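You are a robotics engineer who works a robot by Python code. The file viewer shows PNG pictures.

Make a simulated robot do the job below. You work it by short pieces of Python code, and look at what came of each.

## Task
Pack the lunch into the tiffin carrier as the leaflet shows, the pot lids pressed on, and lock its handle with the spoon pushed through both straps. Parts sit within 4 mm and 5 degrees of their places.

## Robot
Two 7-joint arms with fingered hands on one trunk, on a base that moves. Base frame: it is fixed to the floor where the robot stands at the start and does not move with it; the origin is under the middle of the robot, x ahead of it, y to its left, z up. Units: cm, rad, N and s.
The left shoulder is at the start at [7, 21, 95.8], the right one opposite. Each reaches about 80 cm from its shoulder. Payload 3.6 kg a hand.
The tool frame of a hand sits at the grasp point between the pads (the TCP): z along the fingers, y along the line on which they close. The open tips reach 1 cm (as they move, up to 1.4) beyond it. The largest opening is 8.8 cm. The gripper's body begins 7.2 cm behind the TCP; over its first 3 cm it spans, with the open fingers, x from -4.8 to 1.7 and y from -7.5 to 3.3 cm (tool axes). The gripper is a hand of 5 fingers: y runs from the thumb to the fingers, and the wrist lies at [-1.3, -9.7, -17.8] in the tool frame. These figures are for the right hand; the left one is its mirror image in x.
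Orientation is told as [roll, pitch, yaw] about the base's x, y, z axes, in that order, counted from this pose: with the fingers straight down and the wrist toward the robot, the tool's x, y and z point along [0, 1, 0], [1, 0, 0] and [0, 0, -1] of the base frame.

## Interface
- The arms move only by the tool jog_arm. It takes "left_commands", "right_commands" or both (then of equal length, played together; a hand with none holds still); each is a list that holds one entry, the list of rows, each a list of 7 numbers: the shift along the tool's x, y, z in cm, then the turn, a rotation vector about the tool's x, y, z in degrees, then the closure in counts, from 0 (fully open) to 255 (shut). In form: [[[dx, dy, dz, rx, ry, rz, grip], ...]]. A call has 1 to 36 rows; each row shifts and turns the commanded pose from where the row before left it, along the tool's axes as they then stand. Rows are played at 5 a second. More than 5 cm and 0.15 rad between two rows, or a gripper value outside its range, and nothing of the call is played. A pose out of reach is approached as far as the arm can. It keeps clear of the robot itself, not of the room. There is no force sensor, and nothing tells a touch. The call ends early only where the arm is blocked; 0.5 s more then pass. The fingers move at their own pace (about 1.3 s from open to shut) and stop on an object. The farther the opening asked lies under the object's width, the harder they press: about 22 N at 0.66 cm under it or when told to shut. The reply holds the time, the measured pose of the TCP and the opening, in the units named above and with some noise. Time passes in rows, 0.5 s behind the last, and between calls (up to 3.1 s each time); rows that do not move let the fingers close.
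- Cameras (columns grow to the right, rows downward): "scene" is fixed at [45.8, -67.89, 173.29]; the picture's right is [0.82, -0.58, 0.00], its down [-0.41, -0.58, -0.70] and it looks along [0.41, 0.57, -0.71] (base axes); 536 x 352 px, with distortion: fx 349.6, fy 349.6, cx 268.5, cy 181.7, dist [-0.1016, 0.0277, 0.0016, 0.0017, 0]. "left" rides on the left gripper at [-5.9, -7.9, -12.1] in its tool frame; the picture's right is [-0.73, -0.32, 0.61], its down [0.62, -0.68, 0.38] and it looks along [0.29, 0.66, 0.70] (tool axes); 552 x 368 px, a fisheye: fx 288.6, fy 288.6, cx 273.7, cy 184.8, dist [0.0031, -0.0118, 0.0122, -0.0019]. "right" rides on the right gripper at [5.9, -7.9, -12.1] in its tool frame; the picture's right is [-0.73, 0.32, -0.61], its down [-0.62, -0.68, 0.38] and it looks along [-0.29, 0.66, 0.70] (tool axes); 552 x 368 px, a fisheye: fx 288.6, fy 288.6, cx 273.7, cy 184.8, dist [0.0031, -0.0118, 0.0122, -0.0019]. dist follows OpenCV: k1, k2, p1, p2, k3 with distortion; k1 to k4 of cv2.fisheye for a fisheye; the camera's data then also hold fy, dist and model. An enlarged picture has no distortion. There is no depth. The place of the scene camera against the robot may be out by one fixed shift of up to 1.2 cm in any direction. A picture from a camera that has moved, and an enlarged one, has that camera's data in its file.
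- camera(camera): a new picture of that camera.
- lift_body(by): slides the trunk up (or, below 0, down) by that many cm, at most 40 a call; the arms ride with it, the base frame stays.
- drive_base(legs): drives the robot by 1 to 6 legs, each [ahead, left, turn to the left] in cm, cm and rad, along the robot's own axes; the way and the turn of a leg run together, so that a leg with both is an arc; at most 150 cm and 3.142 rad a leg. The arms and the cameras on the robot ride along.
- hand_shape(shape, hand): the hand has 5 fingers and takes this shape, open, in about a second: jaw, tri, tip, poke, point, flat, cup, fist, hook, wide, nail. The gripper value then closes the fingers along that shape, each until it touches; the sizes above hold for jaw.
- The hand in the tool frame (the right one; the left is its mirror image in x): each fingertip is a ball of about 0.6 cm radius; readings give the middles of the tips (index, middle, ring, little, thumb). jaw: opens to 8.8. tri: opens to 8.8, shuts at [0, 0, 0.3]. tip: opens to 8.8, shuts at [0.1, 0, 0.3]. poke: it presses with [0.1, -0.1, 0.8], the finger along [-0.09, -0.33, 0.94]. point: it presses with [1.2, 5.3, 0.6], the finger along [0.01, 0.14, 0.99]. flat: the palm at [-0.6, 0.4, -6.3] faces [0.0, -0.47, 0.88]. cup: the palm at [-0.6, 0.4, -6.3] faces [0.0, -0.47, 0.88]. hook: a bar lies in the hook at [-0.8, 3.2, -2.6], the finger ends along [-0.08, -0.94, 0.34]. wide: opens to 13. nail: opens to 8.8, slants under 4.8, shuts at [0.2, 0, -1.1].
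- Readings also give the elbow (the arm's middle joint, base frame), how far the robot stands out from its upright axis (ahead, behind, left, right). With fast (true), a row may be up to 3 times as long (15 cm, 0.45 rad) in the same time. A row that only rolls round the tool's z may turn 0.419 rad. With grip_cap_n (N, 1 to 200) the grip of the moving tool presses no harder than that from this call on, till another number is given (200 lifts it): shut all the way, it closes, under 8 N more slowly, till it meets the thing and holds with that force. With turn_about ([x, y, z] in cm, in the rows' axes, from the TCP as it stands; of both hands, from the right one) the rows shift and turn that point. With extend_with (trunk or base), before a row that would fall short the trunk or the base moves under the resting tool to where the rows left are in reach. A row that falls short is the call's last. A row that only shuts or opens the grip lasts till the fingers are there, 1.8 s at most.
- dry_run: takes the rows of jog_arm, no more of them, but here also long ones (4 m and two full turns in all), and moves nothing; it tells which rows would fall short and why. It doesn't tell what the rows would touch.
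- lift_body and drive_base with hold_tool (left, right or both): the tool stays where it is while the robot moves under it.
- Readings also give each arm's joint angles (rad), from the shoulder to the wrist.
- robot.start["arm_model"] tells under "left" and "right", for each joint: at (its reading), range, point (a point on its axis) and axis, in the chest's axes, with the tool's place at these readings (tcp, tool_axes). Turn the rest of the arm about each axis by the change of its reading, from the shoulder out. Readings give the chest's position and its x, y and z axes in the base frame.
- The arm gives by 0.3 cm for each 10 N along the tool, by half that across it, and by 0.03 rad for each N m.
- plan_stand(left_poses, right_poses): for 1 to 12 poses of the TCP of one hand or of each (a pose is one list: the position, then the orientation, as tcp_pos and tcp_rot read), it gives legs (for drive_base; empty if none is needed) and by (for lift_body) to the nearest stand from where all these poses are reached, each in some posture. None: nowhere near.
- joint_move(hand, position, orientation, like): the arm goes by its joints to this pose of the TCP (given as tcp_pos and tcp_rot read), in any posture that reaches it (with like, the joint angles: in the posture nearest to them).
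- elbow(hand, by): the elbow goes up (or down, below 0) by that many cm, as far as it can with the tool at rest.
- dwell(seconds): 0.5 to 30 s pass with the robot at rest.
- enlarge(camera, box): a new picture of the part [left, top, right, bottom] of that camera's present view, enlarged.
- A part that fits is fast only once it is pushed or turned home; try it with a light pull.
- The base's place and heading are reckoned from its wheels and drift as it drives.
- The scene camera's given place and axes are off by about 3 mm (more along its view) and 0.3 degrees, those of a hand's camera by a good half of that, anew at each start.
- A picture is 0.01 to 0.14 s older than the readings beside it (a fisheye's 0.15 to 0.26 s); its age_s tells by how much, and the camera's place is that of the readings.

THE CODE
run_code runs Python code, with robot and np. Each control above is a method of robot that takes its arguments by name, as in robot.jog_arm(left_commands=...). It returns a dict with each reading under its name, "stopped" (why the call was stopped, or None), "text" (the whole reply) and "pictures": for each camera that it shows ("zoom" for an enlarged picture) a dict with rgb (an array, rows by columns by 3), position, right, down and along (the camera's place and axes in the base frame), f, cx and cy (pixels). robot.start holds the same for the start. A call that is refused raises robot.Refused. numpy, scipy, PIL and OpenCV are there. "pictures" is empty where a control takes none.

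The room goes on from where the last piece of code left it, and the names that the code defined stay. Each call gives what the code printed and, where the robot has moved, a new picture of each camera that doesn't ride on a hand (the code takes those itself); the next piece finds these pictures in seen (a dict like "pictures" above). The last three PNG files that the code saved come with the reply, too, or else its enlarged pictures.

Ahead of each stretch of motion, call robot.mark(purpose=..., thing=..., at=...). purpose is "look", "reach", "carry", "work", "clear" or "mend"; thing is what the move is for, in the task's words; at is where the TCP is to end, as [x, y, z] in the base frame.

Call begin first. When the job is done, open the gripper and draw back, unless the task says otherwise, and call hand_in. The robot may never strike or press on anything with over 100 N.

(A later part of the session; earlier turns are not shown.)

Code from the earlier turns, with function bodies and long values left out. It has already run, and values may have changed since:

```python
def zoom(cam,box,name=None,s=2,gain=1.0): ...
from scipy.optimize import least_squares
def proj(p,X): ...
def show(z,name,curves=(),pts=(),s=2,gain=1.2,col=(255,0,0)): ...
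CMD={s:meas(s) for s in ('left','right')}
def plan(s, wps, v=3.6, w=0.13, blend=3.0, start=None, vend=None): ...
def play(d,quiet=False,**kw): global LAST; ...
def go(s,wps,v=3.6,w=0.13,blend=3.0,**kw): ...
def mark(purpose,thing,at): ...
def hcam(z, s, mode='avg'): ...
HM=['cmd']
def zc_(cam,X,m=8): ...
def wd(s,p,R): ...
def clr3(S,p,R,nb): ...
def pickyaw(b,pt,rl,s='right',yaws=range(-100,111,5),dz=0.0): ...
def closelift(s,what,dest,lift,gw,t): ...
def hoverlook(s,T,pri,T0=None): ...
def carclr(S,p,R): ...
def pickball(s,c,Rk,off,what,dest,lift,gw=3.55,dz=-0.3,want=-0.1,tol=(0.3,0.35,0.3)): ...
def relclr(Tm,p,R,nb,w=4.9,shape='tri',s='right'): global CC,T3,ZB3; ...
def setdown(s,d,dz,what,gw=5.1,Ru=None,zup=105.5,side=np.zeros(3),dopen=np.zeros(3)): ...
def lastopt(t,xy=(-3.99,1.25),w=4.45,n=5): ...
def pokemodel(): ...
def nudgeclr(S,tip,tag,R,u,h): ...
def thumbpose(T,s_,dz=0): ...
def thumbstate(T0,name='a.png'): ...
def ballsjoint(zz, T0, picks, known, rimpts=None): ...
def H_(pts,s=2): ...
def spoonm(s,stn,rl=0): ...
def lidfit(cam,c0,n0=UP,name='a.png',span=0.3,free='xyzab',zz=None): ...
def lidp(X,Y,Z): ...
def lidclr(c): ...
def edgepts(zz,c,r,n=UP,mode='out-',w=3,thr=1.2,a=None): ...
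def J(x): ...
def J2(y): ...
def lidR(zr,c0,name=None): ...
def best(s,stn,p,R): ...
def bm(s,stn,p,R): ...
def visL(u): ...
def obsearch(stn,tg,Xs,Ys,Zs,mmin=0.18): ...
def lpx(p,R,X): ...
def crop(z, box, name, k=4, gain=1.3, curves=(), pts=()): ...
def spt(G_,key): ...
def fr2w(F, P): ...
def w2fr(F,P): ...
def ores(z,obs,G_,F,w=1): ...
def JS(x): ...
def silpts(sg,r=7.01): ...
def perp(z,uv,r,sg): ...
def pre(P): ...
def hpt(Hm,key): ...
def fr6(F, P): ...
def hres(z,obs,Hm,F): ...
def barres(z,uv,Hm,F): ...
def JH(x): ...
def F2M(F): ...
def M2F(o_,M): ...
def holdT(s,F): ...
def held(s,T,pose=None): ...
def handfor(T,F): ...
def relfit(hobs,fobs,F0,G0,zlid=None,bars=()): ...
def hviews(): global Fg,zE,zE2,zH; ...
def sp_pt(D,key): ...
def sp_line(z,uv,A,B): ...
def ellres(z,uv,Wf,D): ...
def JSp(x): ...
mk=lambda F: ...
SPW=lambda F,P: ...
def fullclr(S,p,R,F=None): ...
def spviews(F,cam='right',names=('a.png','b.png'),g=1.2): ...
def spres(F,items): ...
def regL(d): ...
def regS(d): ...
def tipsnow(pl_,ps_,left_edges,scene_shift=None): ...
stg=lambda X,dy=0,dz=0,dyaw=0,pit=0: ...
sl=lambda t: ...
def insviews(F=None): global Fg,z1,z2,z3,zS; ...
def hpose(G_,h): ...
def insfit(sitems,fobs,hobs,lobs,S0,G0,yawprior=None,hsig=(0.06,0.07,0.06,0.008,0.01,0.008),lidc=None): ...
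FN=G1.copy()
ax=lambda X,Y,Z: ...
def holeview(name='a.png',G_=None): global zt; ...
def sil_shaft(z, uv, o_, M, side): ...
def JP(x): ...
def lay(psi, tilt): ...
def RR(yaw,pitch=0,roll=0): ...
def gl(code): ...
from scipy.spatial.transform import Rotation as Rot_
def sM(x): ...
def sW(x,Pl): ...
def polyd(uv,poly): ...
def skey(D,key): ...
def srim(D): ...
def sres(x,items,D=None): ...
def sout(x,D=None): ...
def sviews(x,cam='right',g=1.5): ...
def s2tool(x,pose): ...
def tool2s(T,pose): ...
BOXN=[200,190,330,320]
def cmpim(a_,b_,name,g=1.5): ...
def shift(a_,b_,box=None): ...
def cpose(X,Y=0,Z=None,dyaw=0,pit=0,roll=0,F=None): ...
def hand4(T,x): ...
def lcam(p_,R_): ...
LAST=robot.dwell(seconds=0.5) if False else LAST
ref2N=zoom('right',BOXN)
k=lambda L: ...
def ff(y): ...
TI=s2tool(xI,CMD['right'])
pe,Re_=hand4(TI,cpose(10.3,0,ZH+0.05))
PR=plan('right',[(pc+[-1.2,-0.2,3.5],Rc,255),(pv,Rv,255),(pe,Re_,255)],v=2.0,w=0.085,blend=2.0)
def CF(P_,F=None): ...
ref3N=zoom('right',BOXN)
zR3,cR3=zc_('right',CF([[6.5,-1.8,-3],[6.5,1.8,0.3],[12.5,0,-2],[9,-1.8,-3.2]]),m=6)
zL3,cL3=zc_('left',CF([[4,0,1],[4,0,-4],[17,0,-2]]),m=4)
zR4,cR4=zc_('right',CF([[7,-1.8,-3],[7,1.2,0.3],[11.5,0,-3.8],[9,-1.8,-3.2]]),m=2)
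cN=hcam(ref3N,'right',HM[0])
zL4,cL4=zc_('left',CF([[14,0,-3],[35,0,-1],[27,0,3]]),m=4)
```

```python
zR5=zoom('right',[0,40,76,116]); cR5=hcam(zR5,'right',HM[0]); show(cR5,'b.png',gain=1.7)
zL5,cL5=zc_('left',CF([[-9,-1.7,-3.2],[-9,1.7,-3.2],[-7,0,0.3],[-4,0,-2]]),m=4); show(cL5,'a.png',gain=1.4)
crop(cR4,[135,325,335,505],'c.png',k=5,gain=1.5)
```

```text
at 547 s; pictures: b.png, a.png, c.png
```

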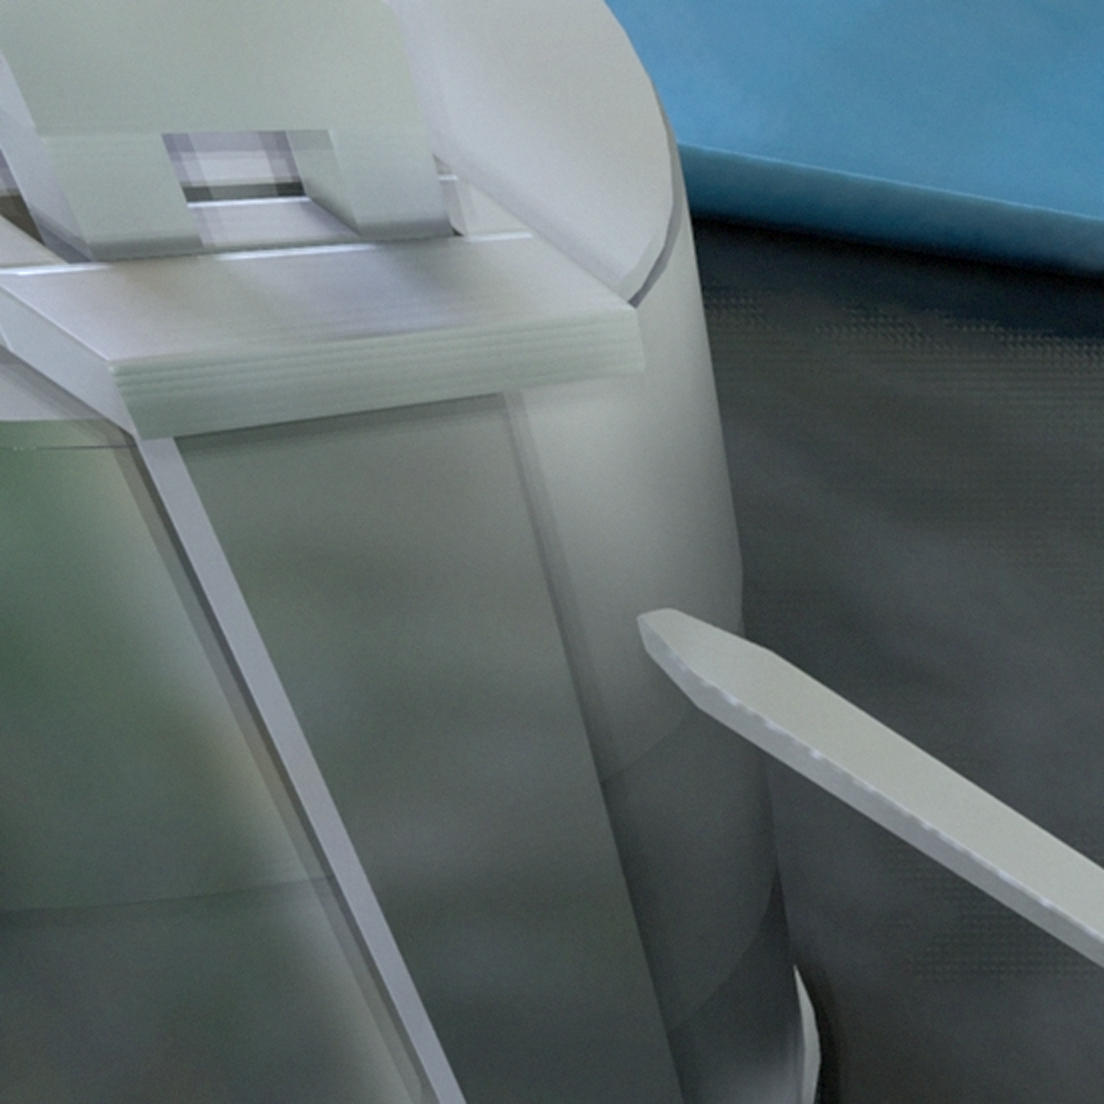

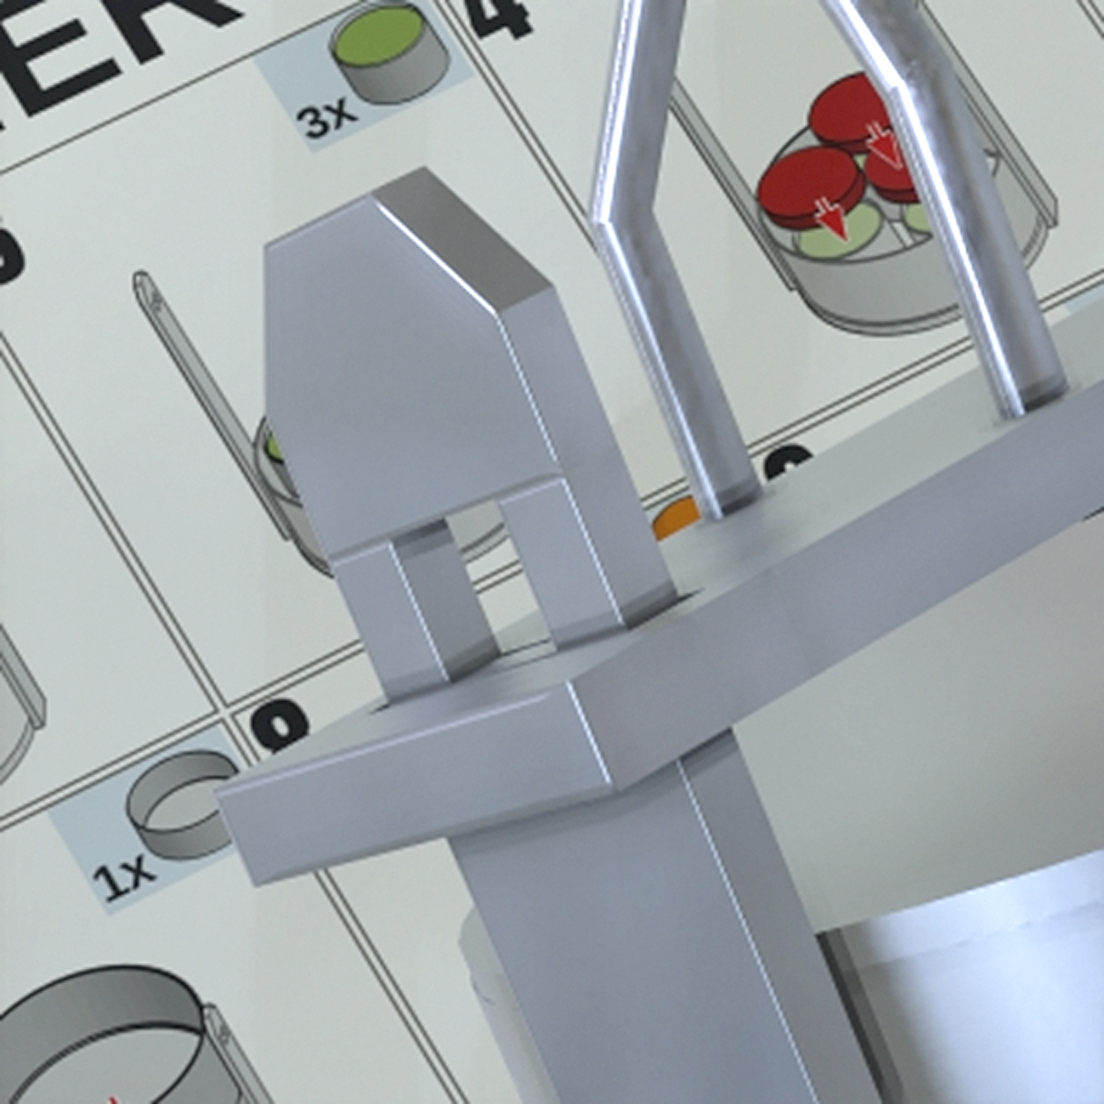

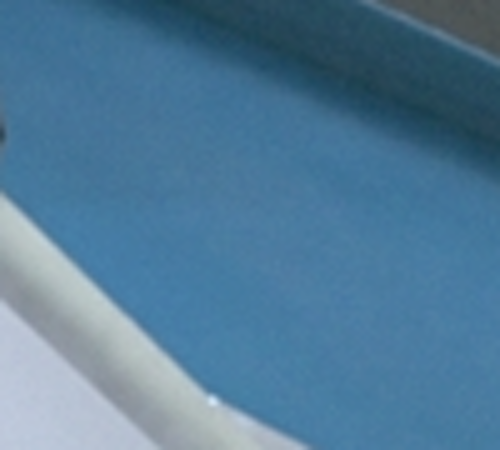

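```python
XI,XO,HW_,TW_,ZCH,HH_,ZT_,ZB_=7.085,7.485,1.097,0.5,-0.795,0.48,-1.655,-2.477
def campert(c_,d6):
    c2=dict(c_); Rr=Rot_.from_rotvec(d6[3:6]).as_matrix()
    c2['position']=c_['position']+d6[:3]
    for k_ in('right','down','along'): c2[k_]=Rr@c_[k_]
    return c2
def plateW(F,hp,Pl):  # hp: dx,dy,ztop,yaw,tilt(about Y),roll
    Rr=Rot_.from_rotvec([hp[5],hp[4],hp[3]]).as_matrix()
    return fr2w(F,np.atleast_2d(np.array(Pl,float))@Rr.T+hp[:3])
def jfit(sp,cp,pp,lines,x0,F0,hp0,dl0=None,ysig=0.004,verbose=True,dlsig=(0.3,0.005),xprior=None):
    # items carry (side, cam, ...)
    def ff(y):
        x,F,hp,dl=y[:6],y[6:10],y[10:16],y[16:22]
        cc_=lambda s,c_: campert(c_,dl) if s=='L' else c_
        r_=list(sres(x,[(cc_(s,c_),kd,key,uv,w_) for s,c_,kd,key,uv,w_ in sp]))
        for s,c_,P_,uv,w_ in cp: r_+=list(w_*(proj(cc_(s,c_),fr2w(F,np.array([P_],float))).ravel()-H_([uv]).ravel()))
        for s,c_,P_,uv,w_ in pp: r_+=list(w_*(proj(cc_(s,c_),plateW(F,hp,P_)).ravel()-H_([uv]).ravel()))
        for s,c_,A_,B_,uv,w_ in lines: r_+=list(w_*polyd(H_(uv),proj(cc_(s,c_),fr2w(F,np.linspace(A_,B_,6)))))
        d0=np.zeros(6) if dl0 is None else dl0
        r_+=list((dl[:3]-d0[:3])/dlsig[0])+list((dl[3:]-d0[3:])/dlsig[1])+[(F[3]-F0[3])/ysig,x[5]/0.2]+list((F[:3]-F0[:3])/0.6)+list((hp-hp0)/np.array([.1,.1,.1,.01,.02,.03]))
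        if xprior is not None: r_+=list((x-xprior[0])/xprior[1])
        return np.array(r_)
    s_=least_squares(ff,np.r_[x0,F0,hp0,np.zeros(6) if dl0 is None else dl0],loss='soft_l1',x_scale=np.r_[[1]*3,[.05]*3,1,1,1,.05,[1]*3,[.05]*3,[1]*3,[.03]*3])
    y=s_.x; x,F,hp,dl=y[:6],y[6:10],y[10:16],y[16:22]
    tipc=np.ravel(w2fr(F,sW(x,[0,0,-0.167]))); neck=np.ravel(w2fr(F,sW(x,[17.1,0,-0.167])))
    if verbose:
        print('F',np.round(F[:3],2),round(np.degrees(F[3]),2),'plate',np.round(hp[:3],2),np.round(np.degrees(hp[3:]),2),'dl',np.round(dl[:3],2),np.round(np.degrees(dl[3:]),2))
        print('tip mid',np.round(tipc,2),'neck mid',np.round(neck,2),'dyaw,pitch,roll',np.round(np.degrees([x[3]-F[3],x[4],x[5]]),2),'(hole middle Z %.2f)'%((ZT_+ZB_)/2))
        print('res',np.round(s_.fun,1))
    return x,F,hp,dl
cpL_R=lambda c_,pts:[('L',c_,P_,uv,w_) for P_,uv,w_ in pts]
CPL=cpL_R(cL3,[((XI,TW_,0),(355,314),.3),((XI,-TW_,0),(465,262),.5),((XO,-TW_,0),(489,247),.5),((XI,-HW_,ZCH),(558,332),.5),((XO,-HW_,ZCH),(583,318),.5),((XI,HW_,ZCH),(323,437),.4),((XI,-HH_,ZT_),(520,470),.5),((XI,-HW_,ZT_),(585,443),.4),((XI,HW_,ZT_),(356,540),.4)])
CPL+=cpL_R(cL5,[((-XO,TW_,0),(264,246),.3),((-XO,-TW_,0),(374,195),.3),((-XI,-TW_,0),(424,166),.3),((-XO,-HW_,ZCH),(497,315),.3),((-XI,-HW_,ZCH),(553,285),.3),((-XO,HW_,ZCH),(266,402),.15),((-XO,-HH_,ZT_),(498,502),.3),((-XO,HH_,ZT_),(390,542),.3),((-XO,-HW_,ZT_),(562,477),.3),((-XO,HW_,ZT_),(330,562),.3)])
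CPR=[('R',cR4,P_,uv,w_) for P_,uv,w_ in [((XI,-TW_,0),(339,686),.5),((XO,-TW_,0),(369,711),.5),((XI,-HW_,ZCH),(304,748),.5),((XO,-HW_,ZCH),(336,769),.5),((XO,-HH_,ZT_),(420,831),.5)]]
CPR+=[('R',cR5,P_,uv,w_) for P_,uv,w_ in [((XO,-HH_,ZT_),(161,134),.4),((XO,HH_,ZT_),(329,129),.4),((XI,HH_,ZB_),(308,197),.3)]]
LN=[('R',cR5,np.array([XO,-HW_,-2.]),np.array([XO,-HW_,-20.]),[(174,437),(466,1102)],.3),('R',cR5,np.array([XO,HW_,-2.]),np.array([XO,HW_,-20.]),[(502,395),(682,1102)],.3)]
PLx,PLy,PLt=8.64,1.7,0.6
PP=[('L',cL5,(-PLx,PLy,0),(215,789),.25),('L',cL5,(-PLx,PLy,-PLt),(257,887),.25),('L',cL5,(-PLx,-PLy,0),(568,683),.25),('L',cL5,(-PLx,-PLy,-PLt),(611,788),.25),
('L',cL3,(PLx,-PLy,0),(776,470),.4),('L',cL3,(PLx,-PLy,-PLt),(793,541),.4),('R',cR5,(PLx,-PLy,0),(109,362),.25),('R',cR5,(PLx,PLy,0),(636,307),.25),('R',cR5,(PLx,-PLy,-PLt),(142,440),.25),('R',cR5,(PLx,PLy,-PLt),(645,371),.25)]
SP=[('R',cR5,'p','btT',[(672,607)],.4),('R',cR5,'p','ftT',[(637,618)],.4),('R',cR5,'p','btS',[(774,651)],.3),('R',cR5,'p','fbS',[(700,708)],.2),('R',cR5,'e','bt',[(900,736),(1102,868)],.6),('R',cR5,'e','ft',[(900,808),(1102,934)],.3),('R',cR5,'e','fb',[(900,840),(1102,966)],.5),
('R',cN,'e','bt',[(17,0),(205,125),(365,228),(590,384)],.5),('R',cN,'e','ft',[(2,88),(250,252),(425,365)],.3),('R',cN,'e','fb',[(2,130),(250,288),(415,394)],.4),('R',cN,'b',None,[(766,738),(800,778),(870,842),(960,897),(1040,922),(1100,927)],.25),
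('L',cL3,'p','btT',[(709,629)],.4),('L',cL3,'p','ftT',[(737,619)],.4),('L',cL3,'p','fbT',[(751,656)],.4),('L',cL3,'p','bbT',[(722,667)],.4),('L',cL3,'e','bt',[(790,548),(950,418),(1102,293)],.5),('L',cL3,'e','fb',[(815,609),(950,497),(1102,370)],.5),
('L',cL4,'e','bt',[(66,1102),(300,910),(500,745)],.4),('L',cL4,'e','fb',[(155,1102),(400,892),(610,716)],.4),('L',cL4,'b',None,[(857,455),(910,430),(964,419),(836,515),(900,473)],.15)]
x0=tool2s(TI,CMD['right']); x0[2]-=1.7; x0[4]-=0.1
xJ,FJ,hpJ,dlJ=jfit(SP,CPL+CPR,PP,LN,x0,FN.copy(),np.array([0,0,-2.48,0,0,0.]),ysig=0.006)
TJ=s2tool(xJ,CMD['right']); print(TJ)
for t_ in (0,1,4): print('tip in spoon',np.round((np.array(LAST['right_fingertips'][t_])-TJ[0])@TJ[1],2))
```

```text
F [ 87.83  26.34 106.01] 24.26 plate [-0.22 -0.29 -2.46] [ 1.61  0.14 -0.26] dl [ 0.55 -0.23 -0.16] [0.03 0.13 0.16]
tip mid [10.16  0.01 -3.84] neck mid [27.17  0.34 -2.15] dyaw,pitch,roll [ 1.1  -5.67  1.29] (hole middle Z -2.07)
res [ 0.   0.4  0.2 -0.2 -0.2  0.2 -0.2 -0.2  0.  -0.1 -0.3 -0.9  0.8 -0.1 -0.4 -0.  -0.5  1.3 -0.5 -0.  -0.1  0.5  0.2  0.2 -0.3 -0.2 -0.   0.  -0.1  0.1 -0.2
 -0.   0.  -0.3 -0.3 -0.2 -0.3 -0.2 -0.7 -0.2 -0.1 -0.2  0.2  0.6 -0.5 -0.2 -0.2  0.3 -0.1  0.2 -0.1 -0.1 -0.4  0.2  0.   0.3 -0.3 -0.6 -0.4  0.4  0.  -0.5
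  0.1  0.2  0.1  0.2  0.3 -0.8  0.6 -0.   0.1 -0.5  0.3  1.  -0.1 -0.4  0.1  0.5  0.4  0.  -0.  -0.1  0.3  0.5  0.8 -0.5 -0.4  0.8 -0.9  0.  -0.3  0.8 -0.6
 -0.2  0.   0.3  0.  -0.1 -0.5 -0.1  0.3 -0.3  0.  -0.3 -0.3  0.1  0.2  0.1 -0.5 -1.9  0.4 -1.6  0.6 -0.1 -0.7  0.4  0.4  0.4 -0.8  0.7 -0.   0.4  0.5 -0.
  0.   0.4  0.   0.2 -0.2 -0.3  0.1 -0.5  0.6  1.8 -0.8 -0.5  0.1  0.5  0.6 -2.6  0.1  0.3 -0.3  0.  -2.2 -2.9  0.2  2.8  0.1 -0.2]
(array([16.932,  0.058,  2.691]), array([[-0.989, -0.017,  0.145],
       [-0.004,  0.996,  0.089],
       [-0.146,  0.088, -0.985]]))
tip in spoon [16.36  0.57 -0.04]
tip in spoon [17.84  0.55 -0.28]
tip in spoon [17.11 -0.95 -0.14]
at 547 s; pictures: none, as the robot has not moved
```

```python
FJ2=FJ.copy(); FJ2[3]=np.radians(24.75)
# keep the right hole where the fit puts it
FJ2[:3]+=np.ravel(fr2w(FJ,np.array([[7.3,0,-2.]]))-fr2w(FJ2,np.array([[7.3,0,-2.]])))
pA,RA=hand4(TJ,cpose(10.0,0,-1.55,0,1.0,1.0,F=FJ2)); pB,RB_=hand4(TJ,cpose(8.4,0,-1.55,0,1.0,1.0,F=FJ2))
P=plan('right',[(pA,RA,255),(pB,RB_,255)],v=0.9,w=0.045,blend=0.3)
for p_,R_,g_ in P: print(np.round(p_,2),np.round(np.ravel(w2fr(FJ2,(p_+R_@TJ[0])[None])),2))
mark('work','spoon through the straps',pB)
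play({'right':P})
print(LAST['right_fingertips'])
```

```text
[ 99.25   1.69 104.27] [10.07 -0.   -3.02]
[ 99.18   1.68 104.31] [10.02 -0.   -2.27]
[ 99.05   1.82 104.36] [ 9.82 -0.   -1.57]
[ 98.71   2.57 104.36] [ 9.   -0.   -1.55]
[ 98.46   3.12 104.36] [ 8.4   0.   -1.55]
t 548.5 stopped None chest [34.66, 42.08, 122.25]
  right [98.49, 2.85, 104.29] [9.4, -4.2, 24.8] w 0.2 q [1.62, 1.18, -1.69, 1.11, 2.11, -0.93, -0.53] elb [60.66, -3.42, 122.52]
  lag [ 0.03 -0.27 -0.07] [ 0.05 -0.04 -0.07]
[[0.73, 0.56, 0.39], [-0.77, 0.52, 0.41], [-2.09, -0.41, -5.55], [-3.1, -0.52, -5.96], [0.0, -0.96, 0.25]]
at 549 s; pictures: scene
```

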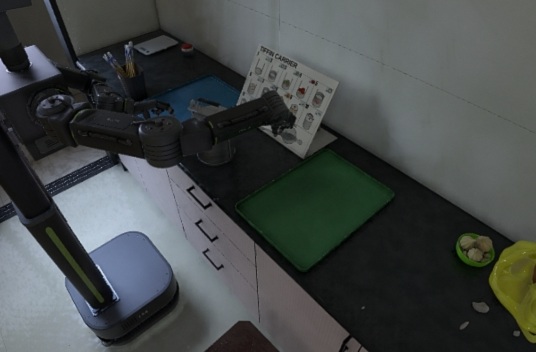

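```python
def holeviews():
    zR,cR_=zc_('right',CF([[7,-1.8,-3],[7,1.7,0.2],[11,0,-2],[9,-1.8,-3.2]],FJ2),m=3); show(cR_,'b.png',gain=1.6)
    zL,cL_=zc_('left',CF([[4,0,1],[4,0,-4],[17,0,-2]]),m=4); show(cL_,'a.png',gain=1.4)
    zN=zoom('right',BOXN); cN_=hcam(zN,'right',HM[0]); show(cN_,'c.png',gain=1.6)
    return cR_,cL_,cN_
cR6,cL6,cN6=holeviews()
```

```text
at 549 s; pictures: b.png, a.png, c.png
```

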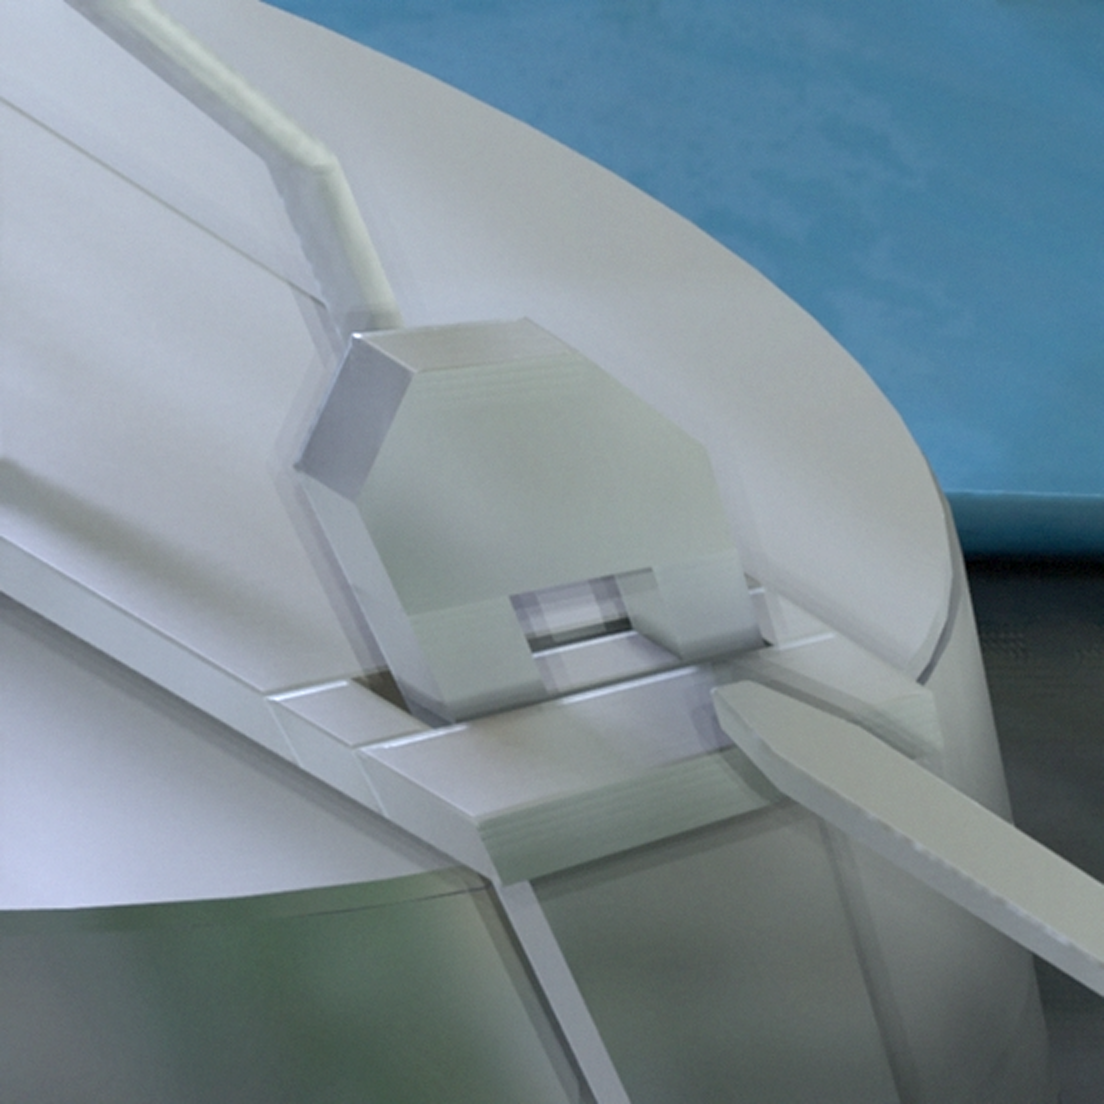

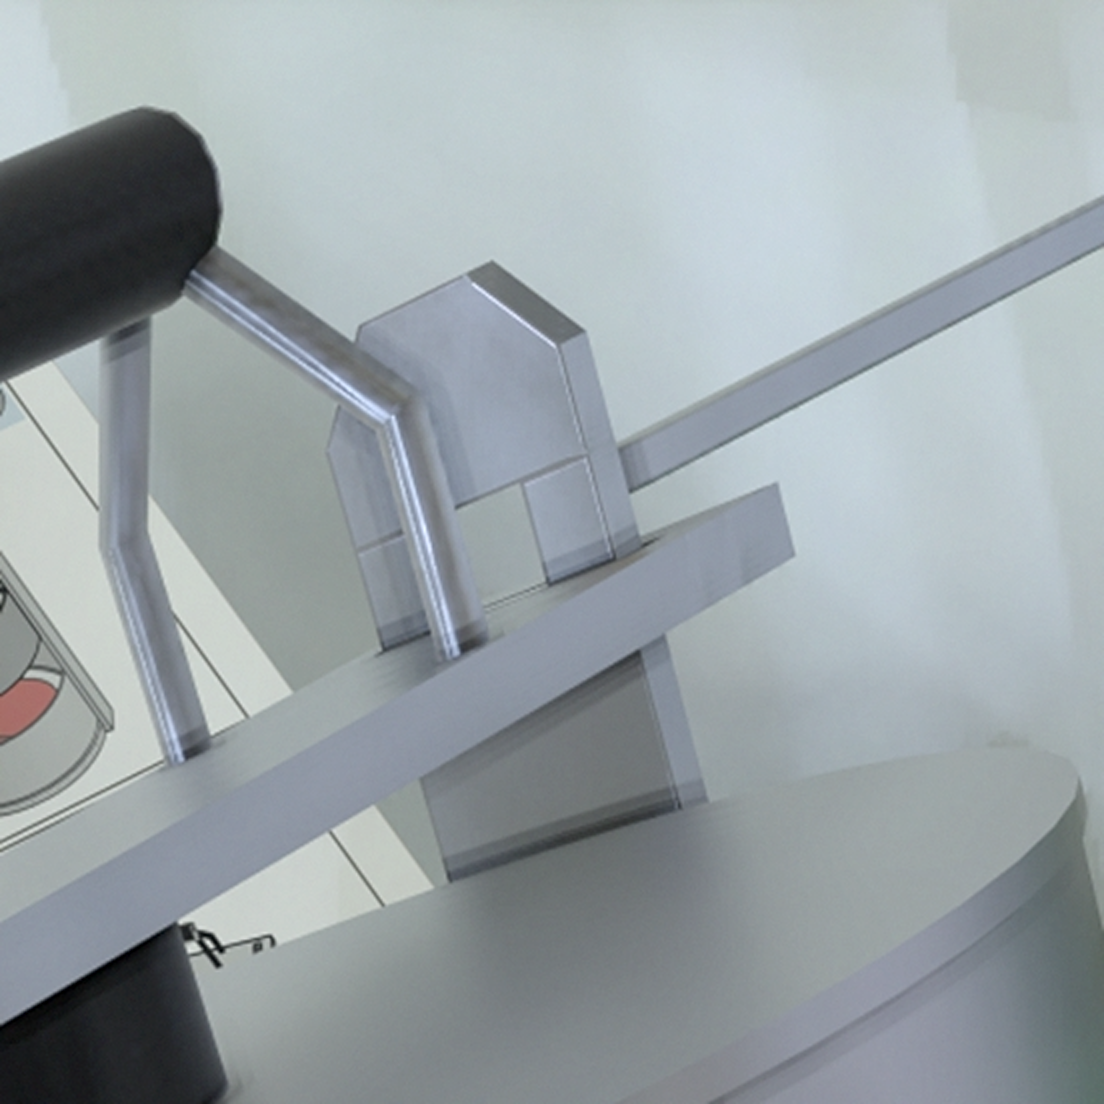

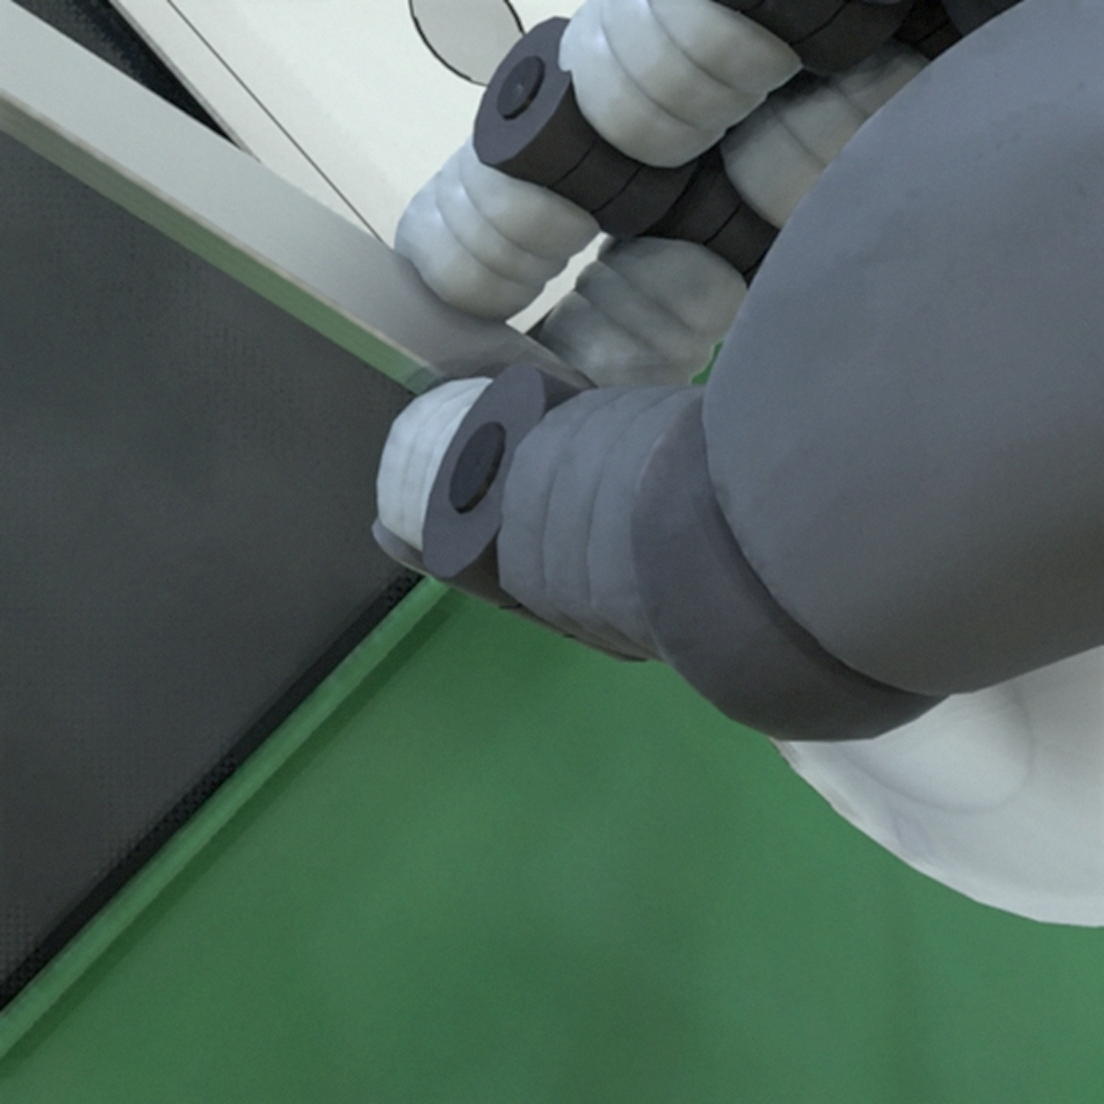

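```python
CPL6=cpL_R(cL6,[((XI,TW_,0),(358,327),.3),((XI,-TW_,0),(468,275),.5),((XO,-TW_,0),(492,260),.5),((XI,-HW_,ZCH),(561,344),.5),((XO,-HW_,ZCH),(586,330),.5),((XI,HW_,ZCH),(327,450),.4),((XI,-HH_,ZT_),(523,483),.5),((XI,-HW_,ZT_),(588,455),.4),((XI,HW_,ZT_),(359,553),.4)])
CPR6=[('R',cR6,P_,uv,w_) for P_,uv,w_ in [((XI,-TW_,0),(356,335),.4),((XO,-TW_,0),(414,372),.4),((XI,TW_,0),(528,318),.3),((XI,-HW_,ZCH),(294,466),.4),((XO,-HW_,ZCH),(357,500),.4),((XO,HW_,ZCH),(706,445),.2),((XO,-HH_,ZT_),(509,596),.5),((XO,HH_,ZT_),(652,567),.5),((XI,HH_,ZB_),(634,630),.3)]]
LN6=[('R',cR6,np.array([XO,-HW_,-2.]),np.array([XO,-HW_,-20.]),[(531,882),(630,1102)],.3)]
PP6=[('L',cL6,(PLx,-PLy,0),(779,482),.4),('L',cL6,(PLx,-PLy,-PLt),(796,554),.4),('R',cR6,(PLx,-PLy,0),(476,820),.25),('R',cR6,(PLx,PLy,0),(932,690),.25),('R',cR6,(PLx,-PLy,-PLt),(503,887),.25)]
SP6=[('R',cR6,'p','btT',[(748,681)],.4),('R',cR6,'p','ftT',[(712,690)],.4),('R',cR6,'p','fbT',[(721,727)],.2),('R',cR6,'p','btS',[(850,724)],.3),('R',cR6,'p','fbS',[(784,792)],.2),('R',cR6,'e','bt',[(1000,821),(1102,885)],.6),('R',cR6,'e','ft',[(1000,902),(1102,965)],.3),('R',cR6,'e','fb',[(1000,934),(1102,996)],.5),
('R',cN6,'e','bt',[(12,0),(230,142),(395,249),(590,384)],.5),('R',cN6,'e','ft',[(2,92),(250,255),(425,366)],.3),('R',cN6,'e','fb',[(2,132),(250,290),(415,394)],.4),('R',cN6,'b',None,[(772,739),(805,780),(875,843),(965,897),(1042,921),(1100,926)],.25),
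('L',cL6,'e','bt',[(618,442),(850,325),(1102,195)],.6),('L',cL6,'e','fb',[(632,493),(850,378),(1102,246)],.6)]
xK,FK,hpK,dlK=jfit(SP6,CPL6+CPR6,PP6,LN6,tool2s(TJ,CMD['right']),FJ2.copy(),np.array([0,0,-2.48,0,0,0.]),dl0=dlJ,ysig=0.006)
TK=s2tool(xK,CMD['right']); print(TK[0],TJ[0])
```

```text
F [ 87.67  26.43 106.15] 24.82 plate [-0.22 -0.04 -2.48] [-0.12 -0.05  0.35] dl [ 0.46 -0.13  0.02] [-0.01  0.05  0.18]
tip mid [ 8.55  0.01 -1.97] neck mid [25.65  0.02 -2.14] dyaw,pitch,roll [ 0.03  0.58 -0.1 ] (hole middle Z -2.07)
res [-0.1  0.1 -0.5  0.2  0.   0.1  1.4  0.6 -0.6 -0.2  0.4 -0.1 -0.2 -0.4  0.5 -0.1 -0.3 -0.2 -0.2  1.6 -0.5  0.1 -0.   0.3  0.4  0.3 -0.7 -0.4 -0.2 -0.1 -0.1
  0.1 -0.7 -0.2 -0.3  0.5  0.4  0.5  0.3 -0.4 -0.4 -0.6  0.5 -0.1 -0.2  0.2  0.4  0.2  0.   0.2 -0.6  0.3  0.2  0.1 -0.5  0.1 -0.6 -0.2  0.2  0.4  0.1 -0.1
 -0.  -0.5 -0.3  0.5  0.2  0.3  0.  -0.1  0.3  0.1  0.2 -0.3  0.1 -0.3  0.2  0.3 -0.2 -0.   0.6  0.1  0.3 -0.4 -0.2  0.1 -0.3  0.3  0.6 -0.1 -0.3  0.1  0.2
 -0.  -0.2  0.2  0.2 -2.2 -0.4  0.  -0.2 -0.   0.2]
[16.909  0.018  2.805] [16.932  0.058  2.691]
at 549 s; pictures: none, as the robot has not moved
```

```python
def cvec(F,v): return np.ravel(fr2w(F,np.array([v],float))-F[:3])
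pc,Rc=CMD['right']
tgt=pc+cvec(FK,[-1.65,0,-0.05])
mark('work','spoon through the straps',tgt)
go('right',[(tgt,Rc,255)],v=0.5,w=0.05)
print(LAST['right_fingertips'])
```

```text
t 549.7 stopped None chest [34.65, 42.09, 122.25]
  right [97.66, 4.46, 104.33] [9.4, -4.2, 24.9] w 0.2 q [1.63, 1.21, -1.7, 1.21, 2.06, -0.9, -0.45] elb [60.22, -3.88, 122.64]
  lag [-0.1  -0.15  0.02] [ 0.05 -0.04  0.04]
[[0.73, 0.56, 0.39], [-0.77, 0.52, 0.41], [-2.09, -0.41, -5.55], [-3.1, -0.52, -5.96], [0.0, -0.96, 0.25]]
at 550 s; pictures: scene
```

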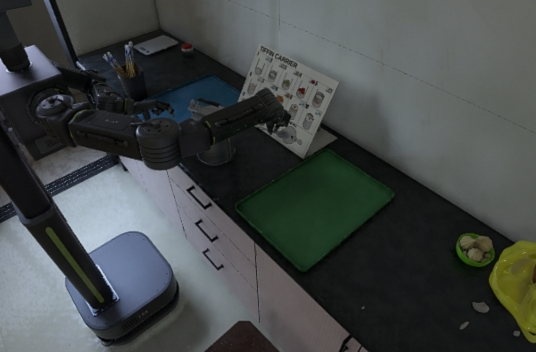

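```python
FJ2=FK.copy()
cR7,cL7,cN7=holeviews()
```

```text
at 550 s; pictures: b.png, a.png, c.png
```

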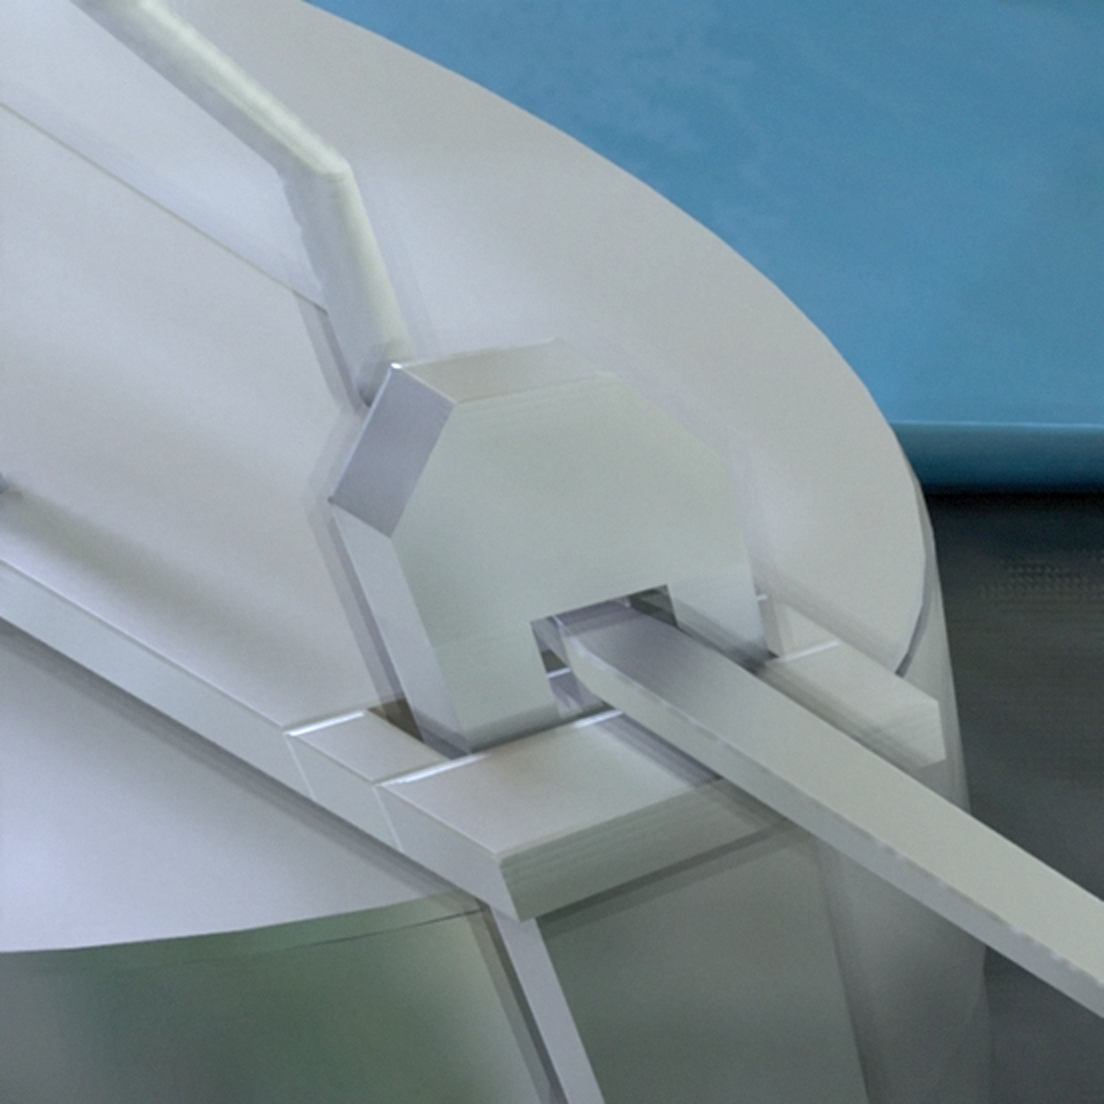

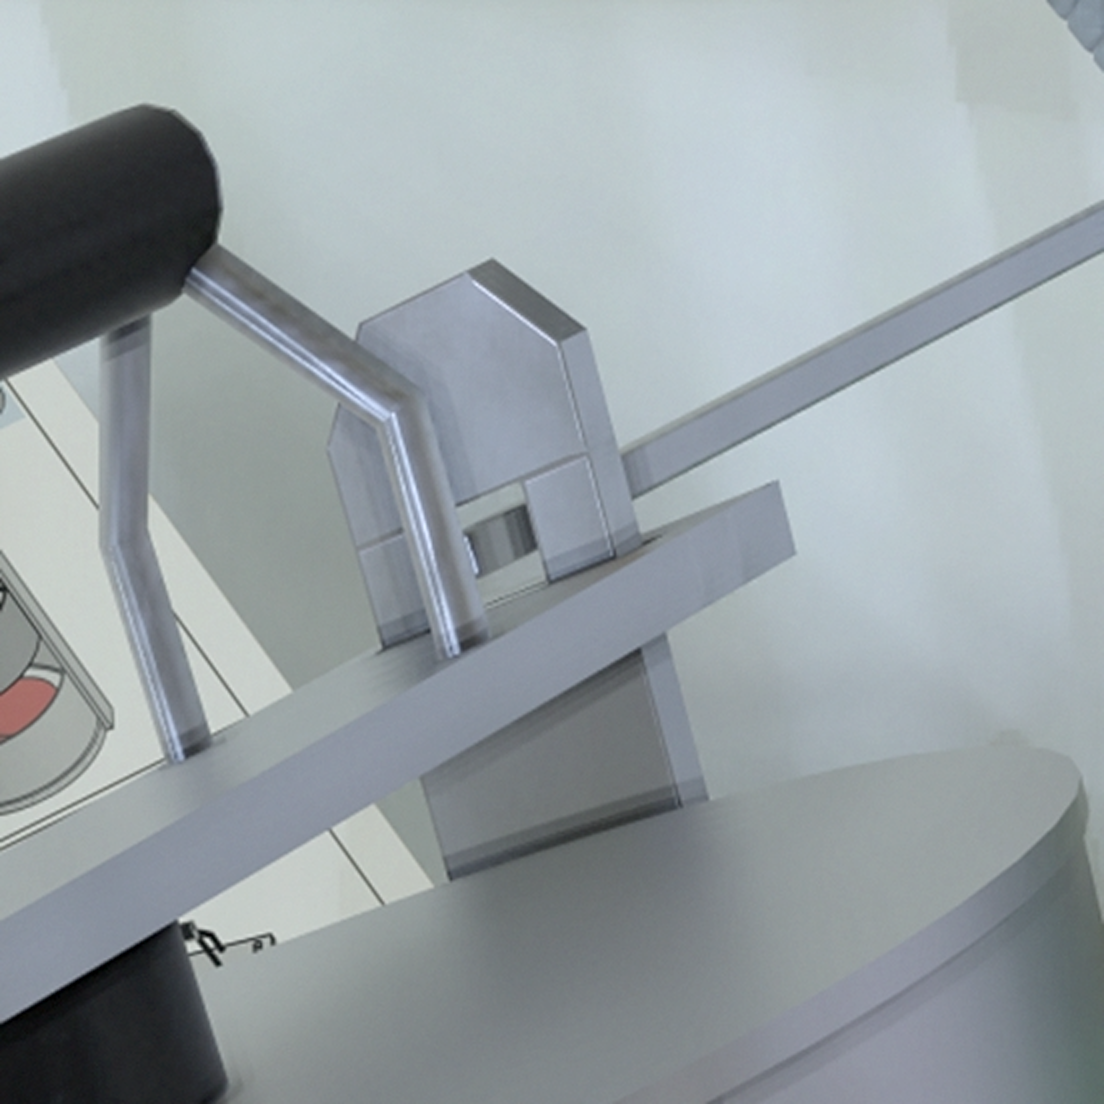

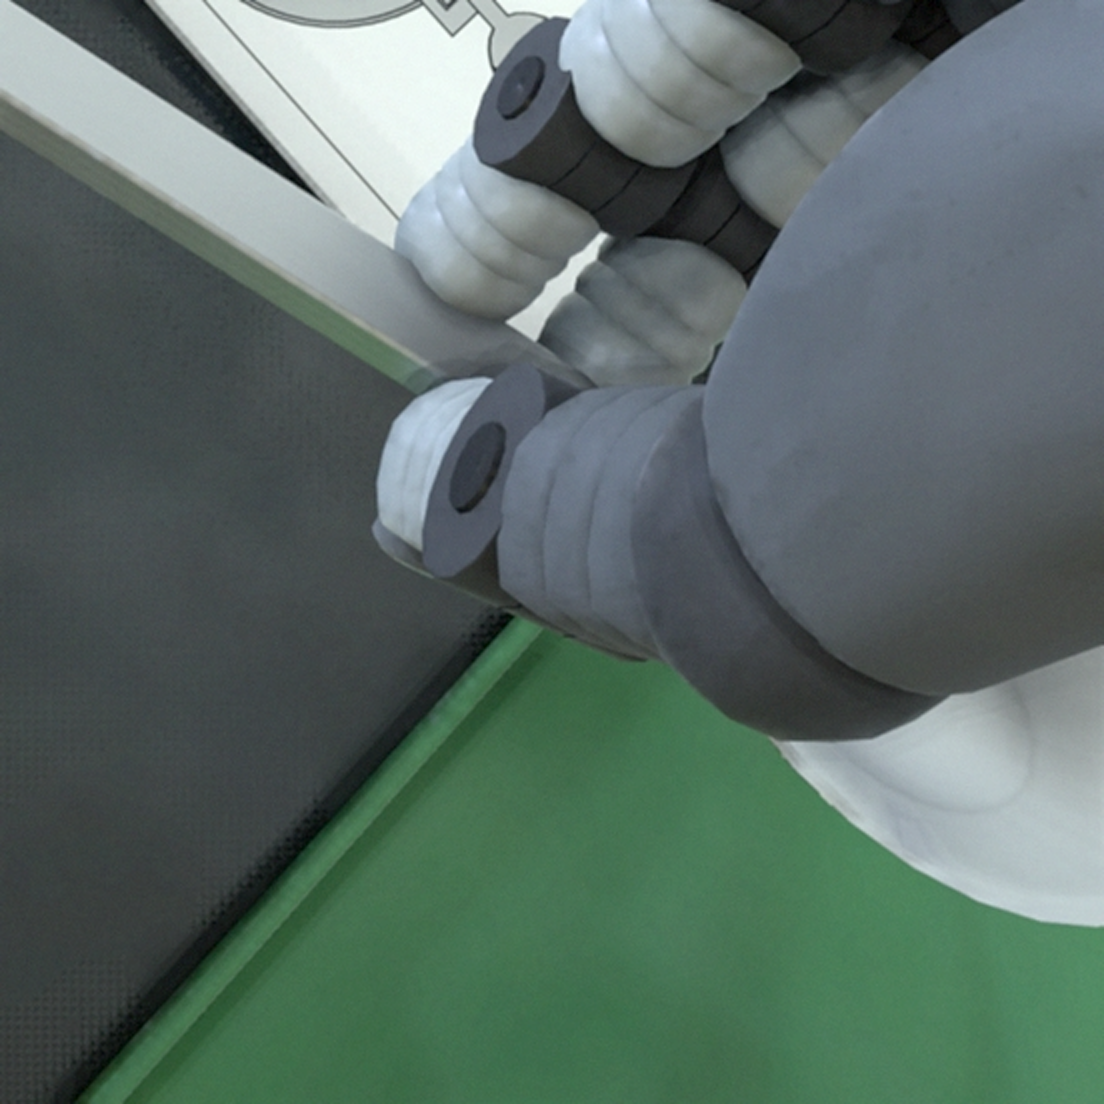

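```python
pc,Rc=CMD['right']
tgt=pc+cvec(FK,[-7.5,0,0.03])
mark('work','spoon through the straps',tgt)
go('right',[(tgt,Rc,255)],v=1.1,w=0.05)
print(LAST['right_fingertips'])
```

```text
t 551.9 stopped None chest [34.51, 42.1, 122.46]
  right [94.58, 11.17, 104.35] [9.4, -4.2, 24.8] w 0.13 q [1.69, 1.28, -1.77, 1.55, 1.84, -0.79, -0.11] elb [57.77, -4.63, 123.2]
  lag [-0.03 -0.25  0.01] [ 0.05 -0.04 -0.13]
[[0.84, 0.52, 0.41], [-0.77, 0.52, 0.41], [-2.17, -0.31, -5.47], [-3.1, -0.52, -5.96], [0.04, -1.0, 0.26]]
at 552 s; pictures: scene
```

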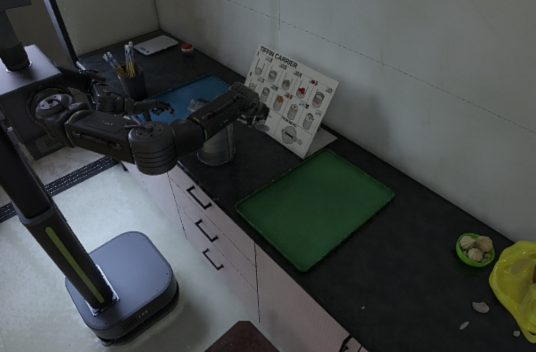

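```python
zR,cR8=zc_('right',CF([[7,-1.8,-3],[7,1.7,0.2],[11,0,-2],[9,-1.8,-3.2],[4,0,-2]],FJ2),m=3); show(cR8,'b.png',gain=1.5)
zR,cR8b=zc_('right',CF([[-8.8,-1.8,-3],[-8,1.7,0.2],[1,0,-2],[0,-1.8,-3.2]],FJ2),m=3); show(cR8b,'c.png',gain=1.5)
zL,cL8=zc_('left',CF([[-8,0,0.5],[-8.6,1.7,-3],[11,0,-2],[7,0,0.3]]),m=3); show(cL8,'a.png',gain=1.4)
```

```text
at 552 s; pictures: b.png, c.png, a.png
```

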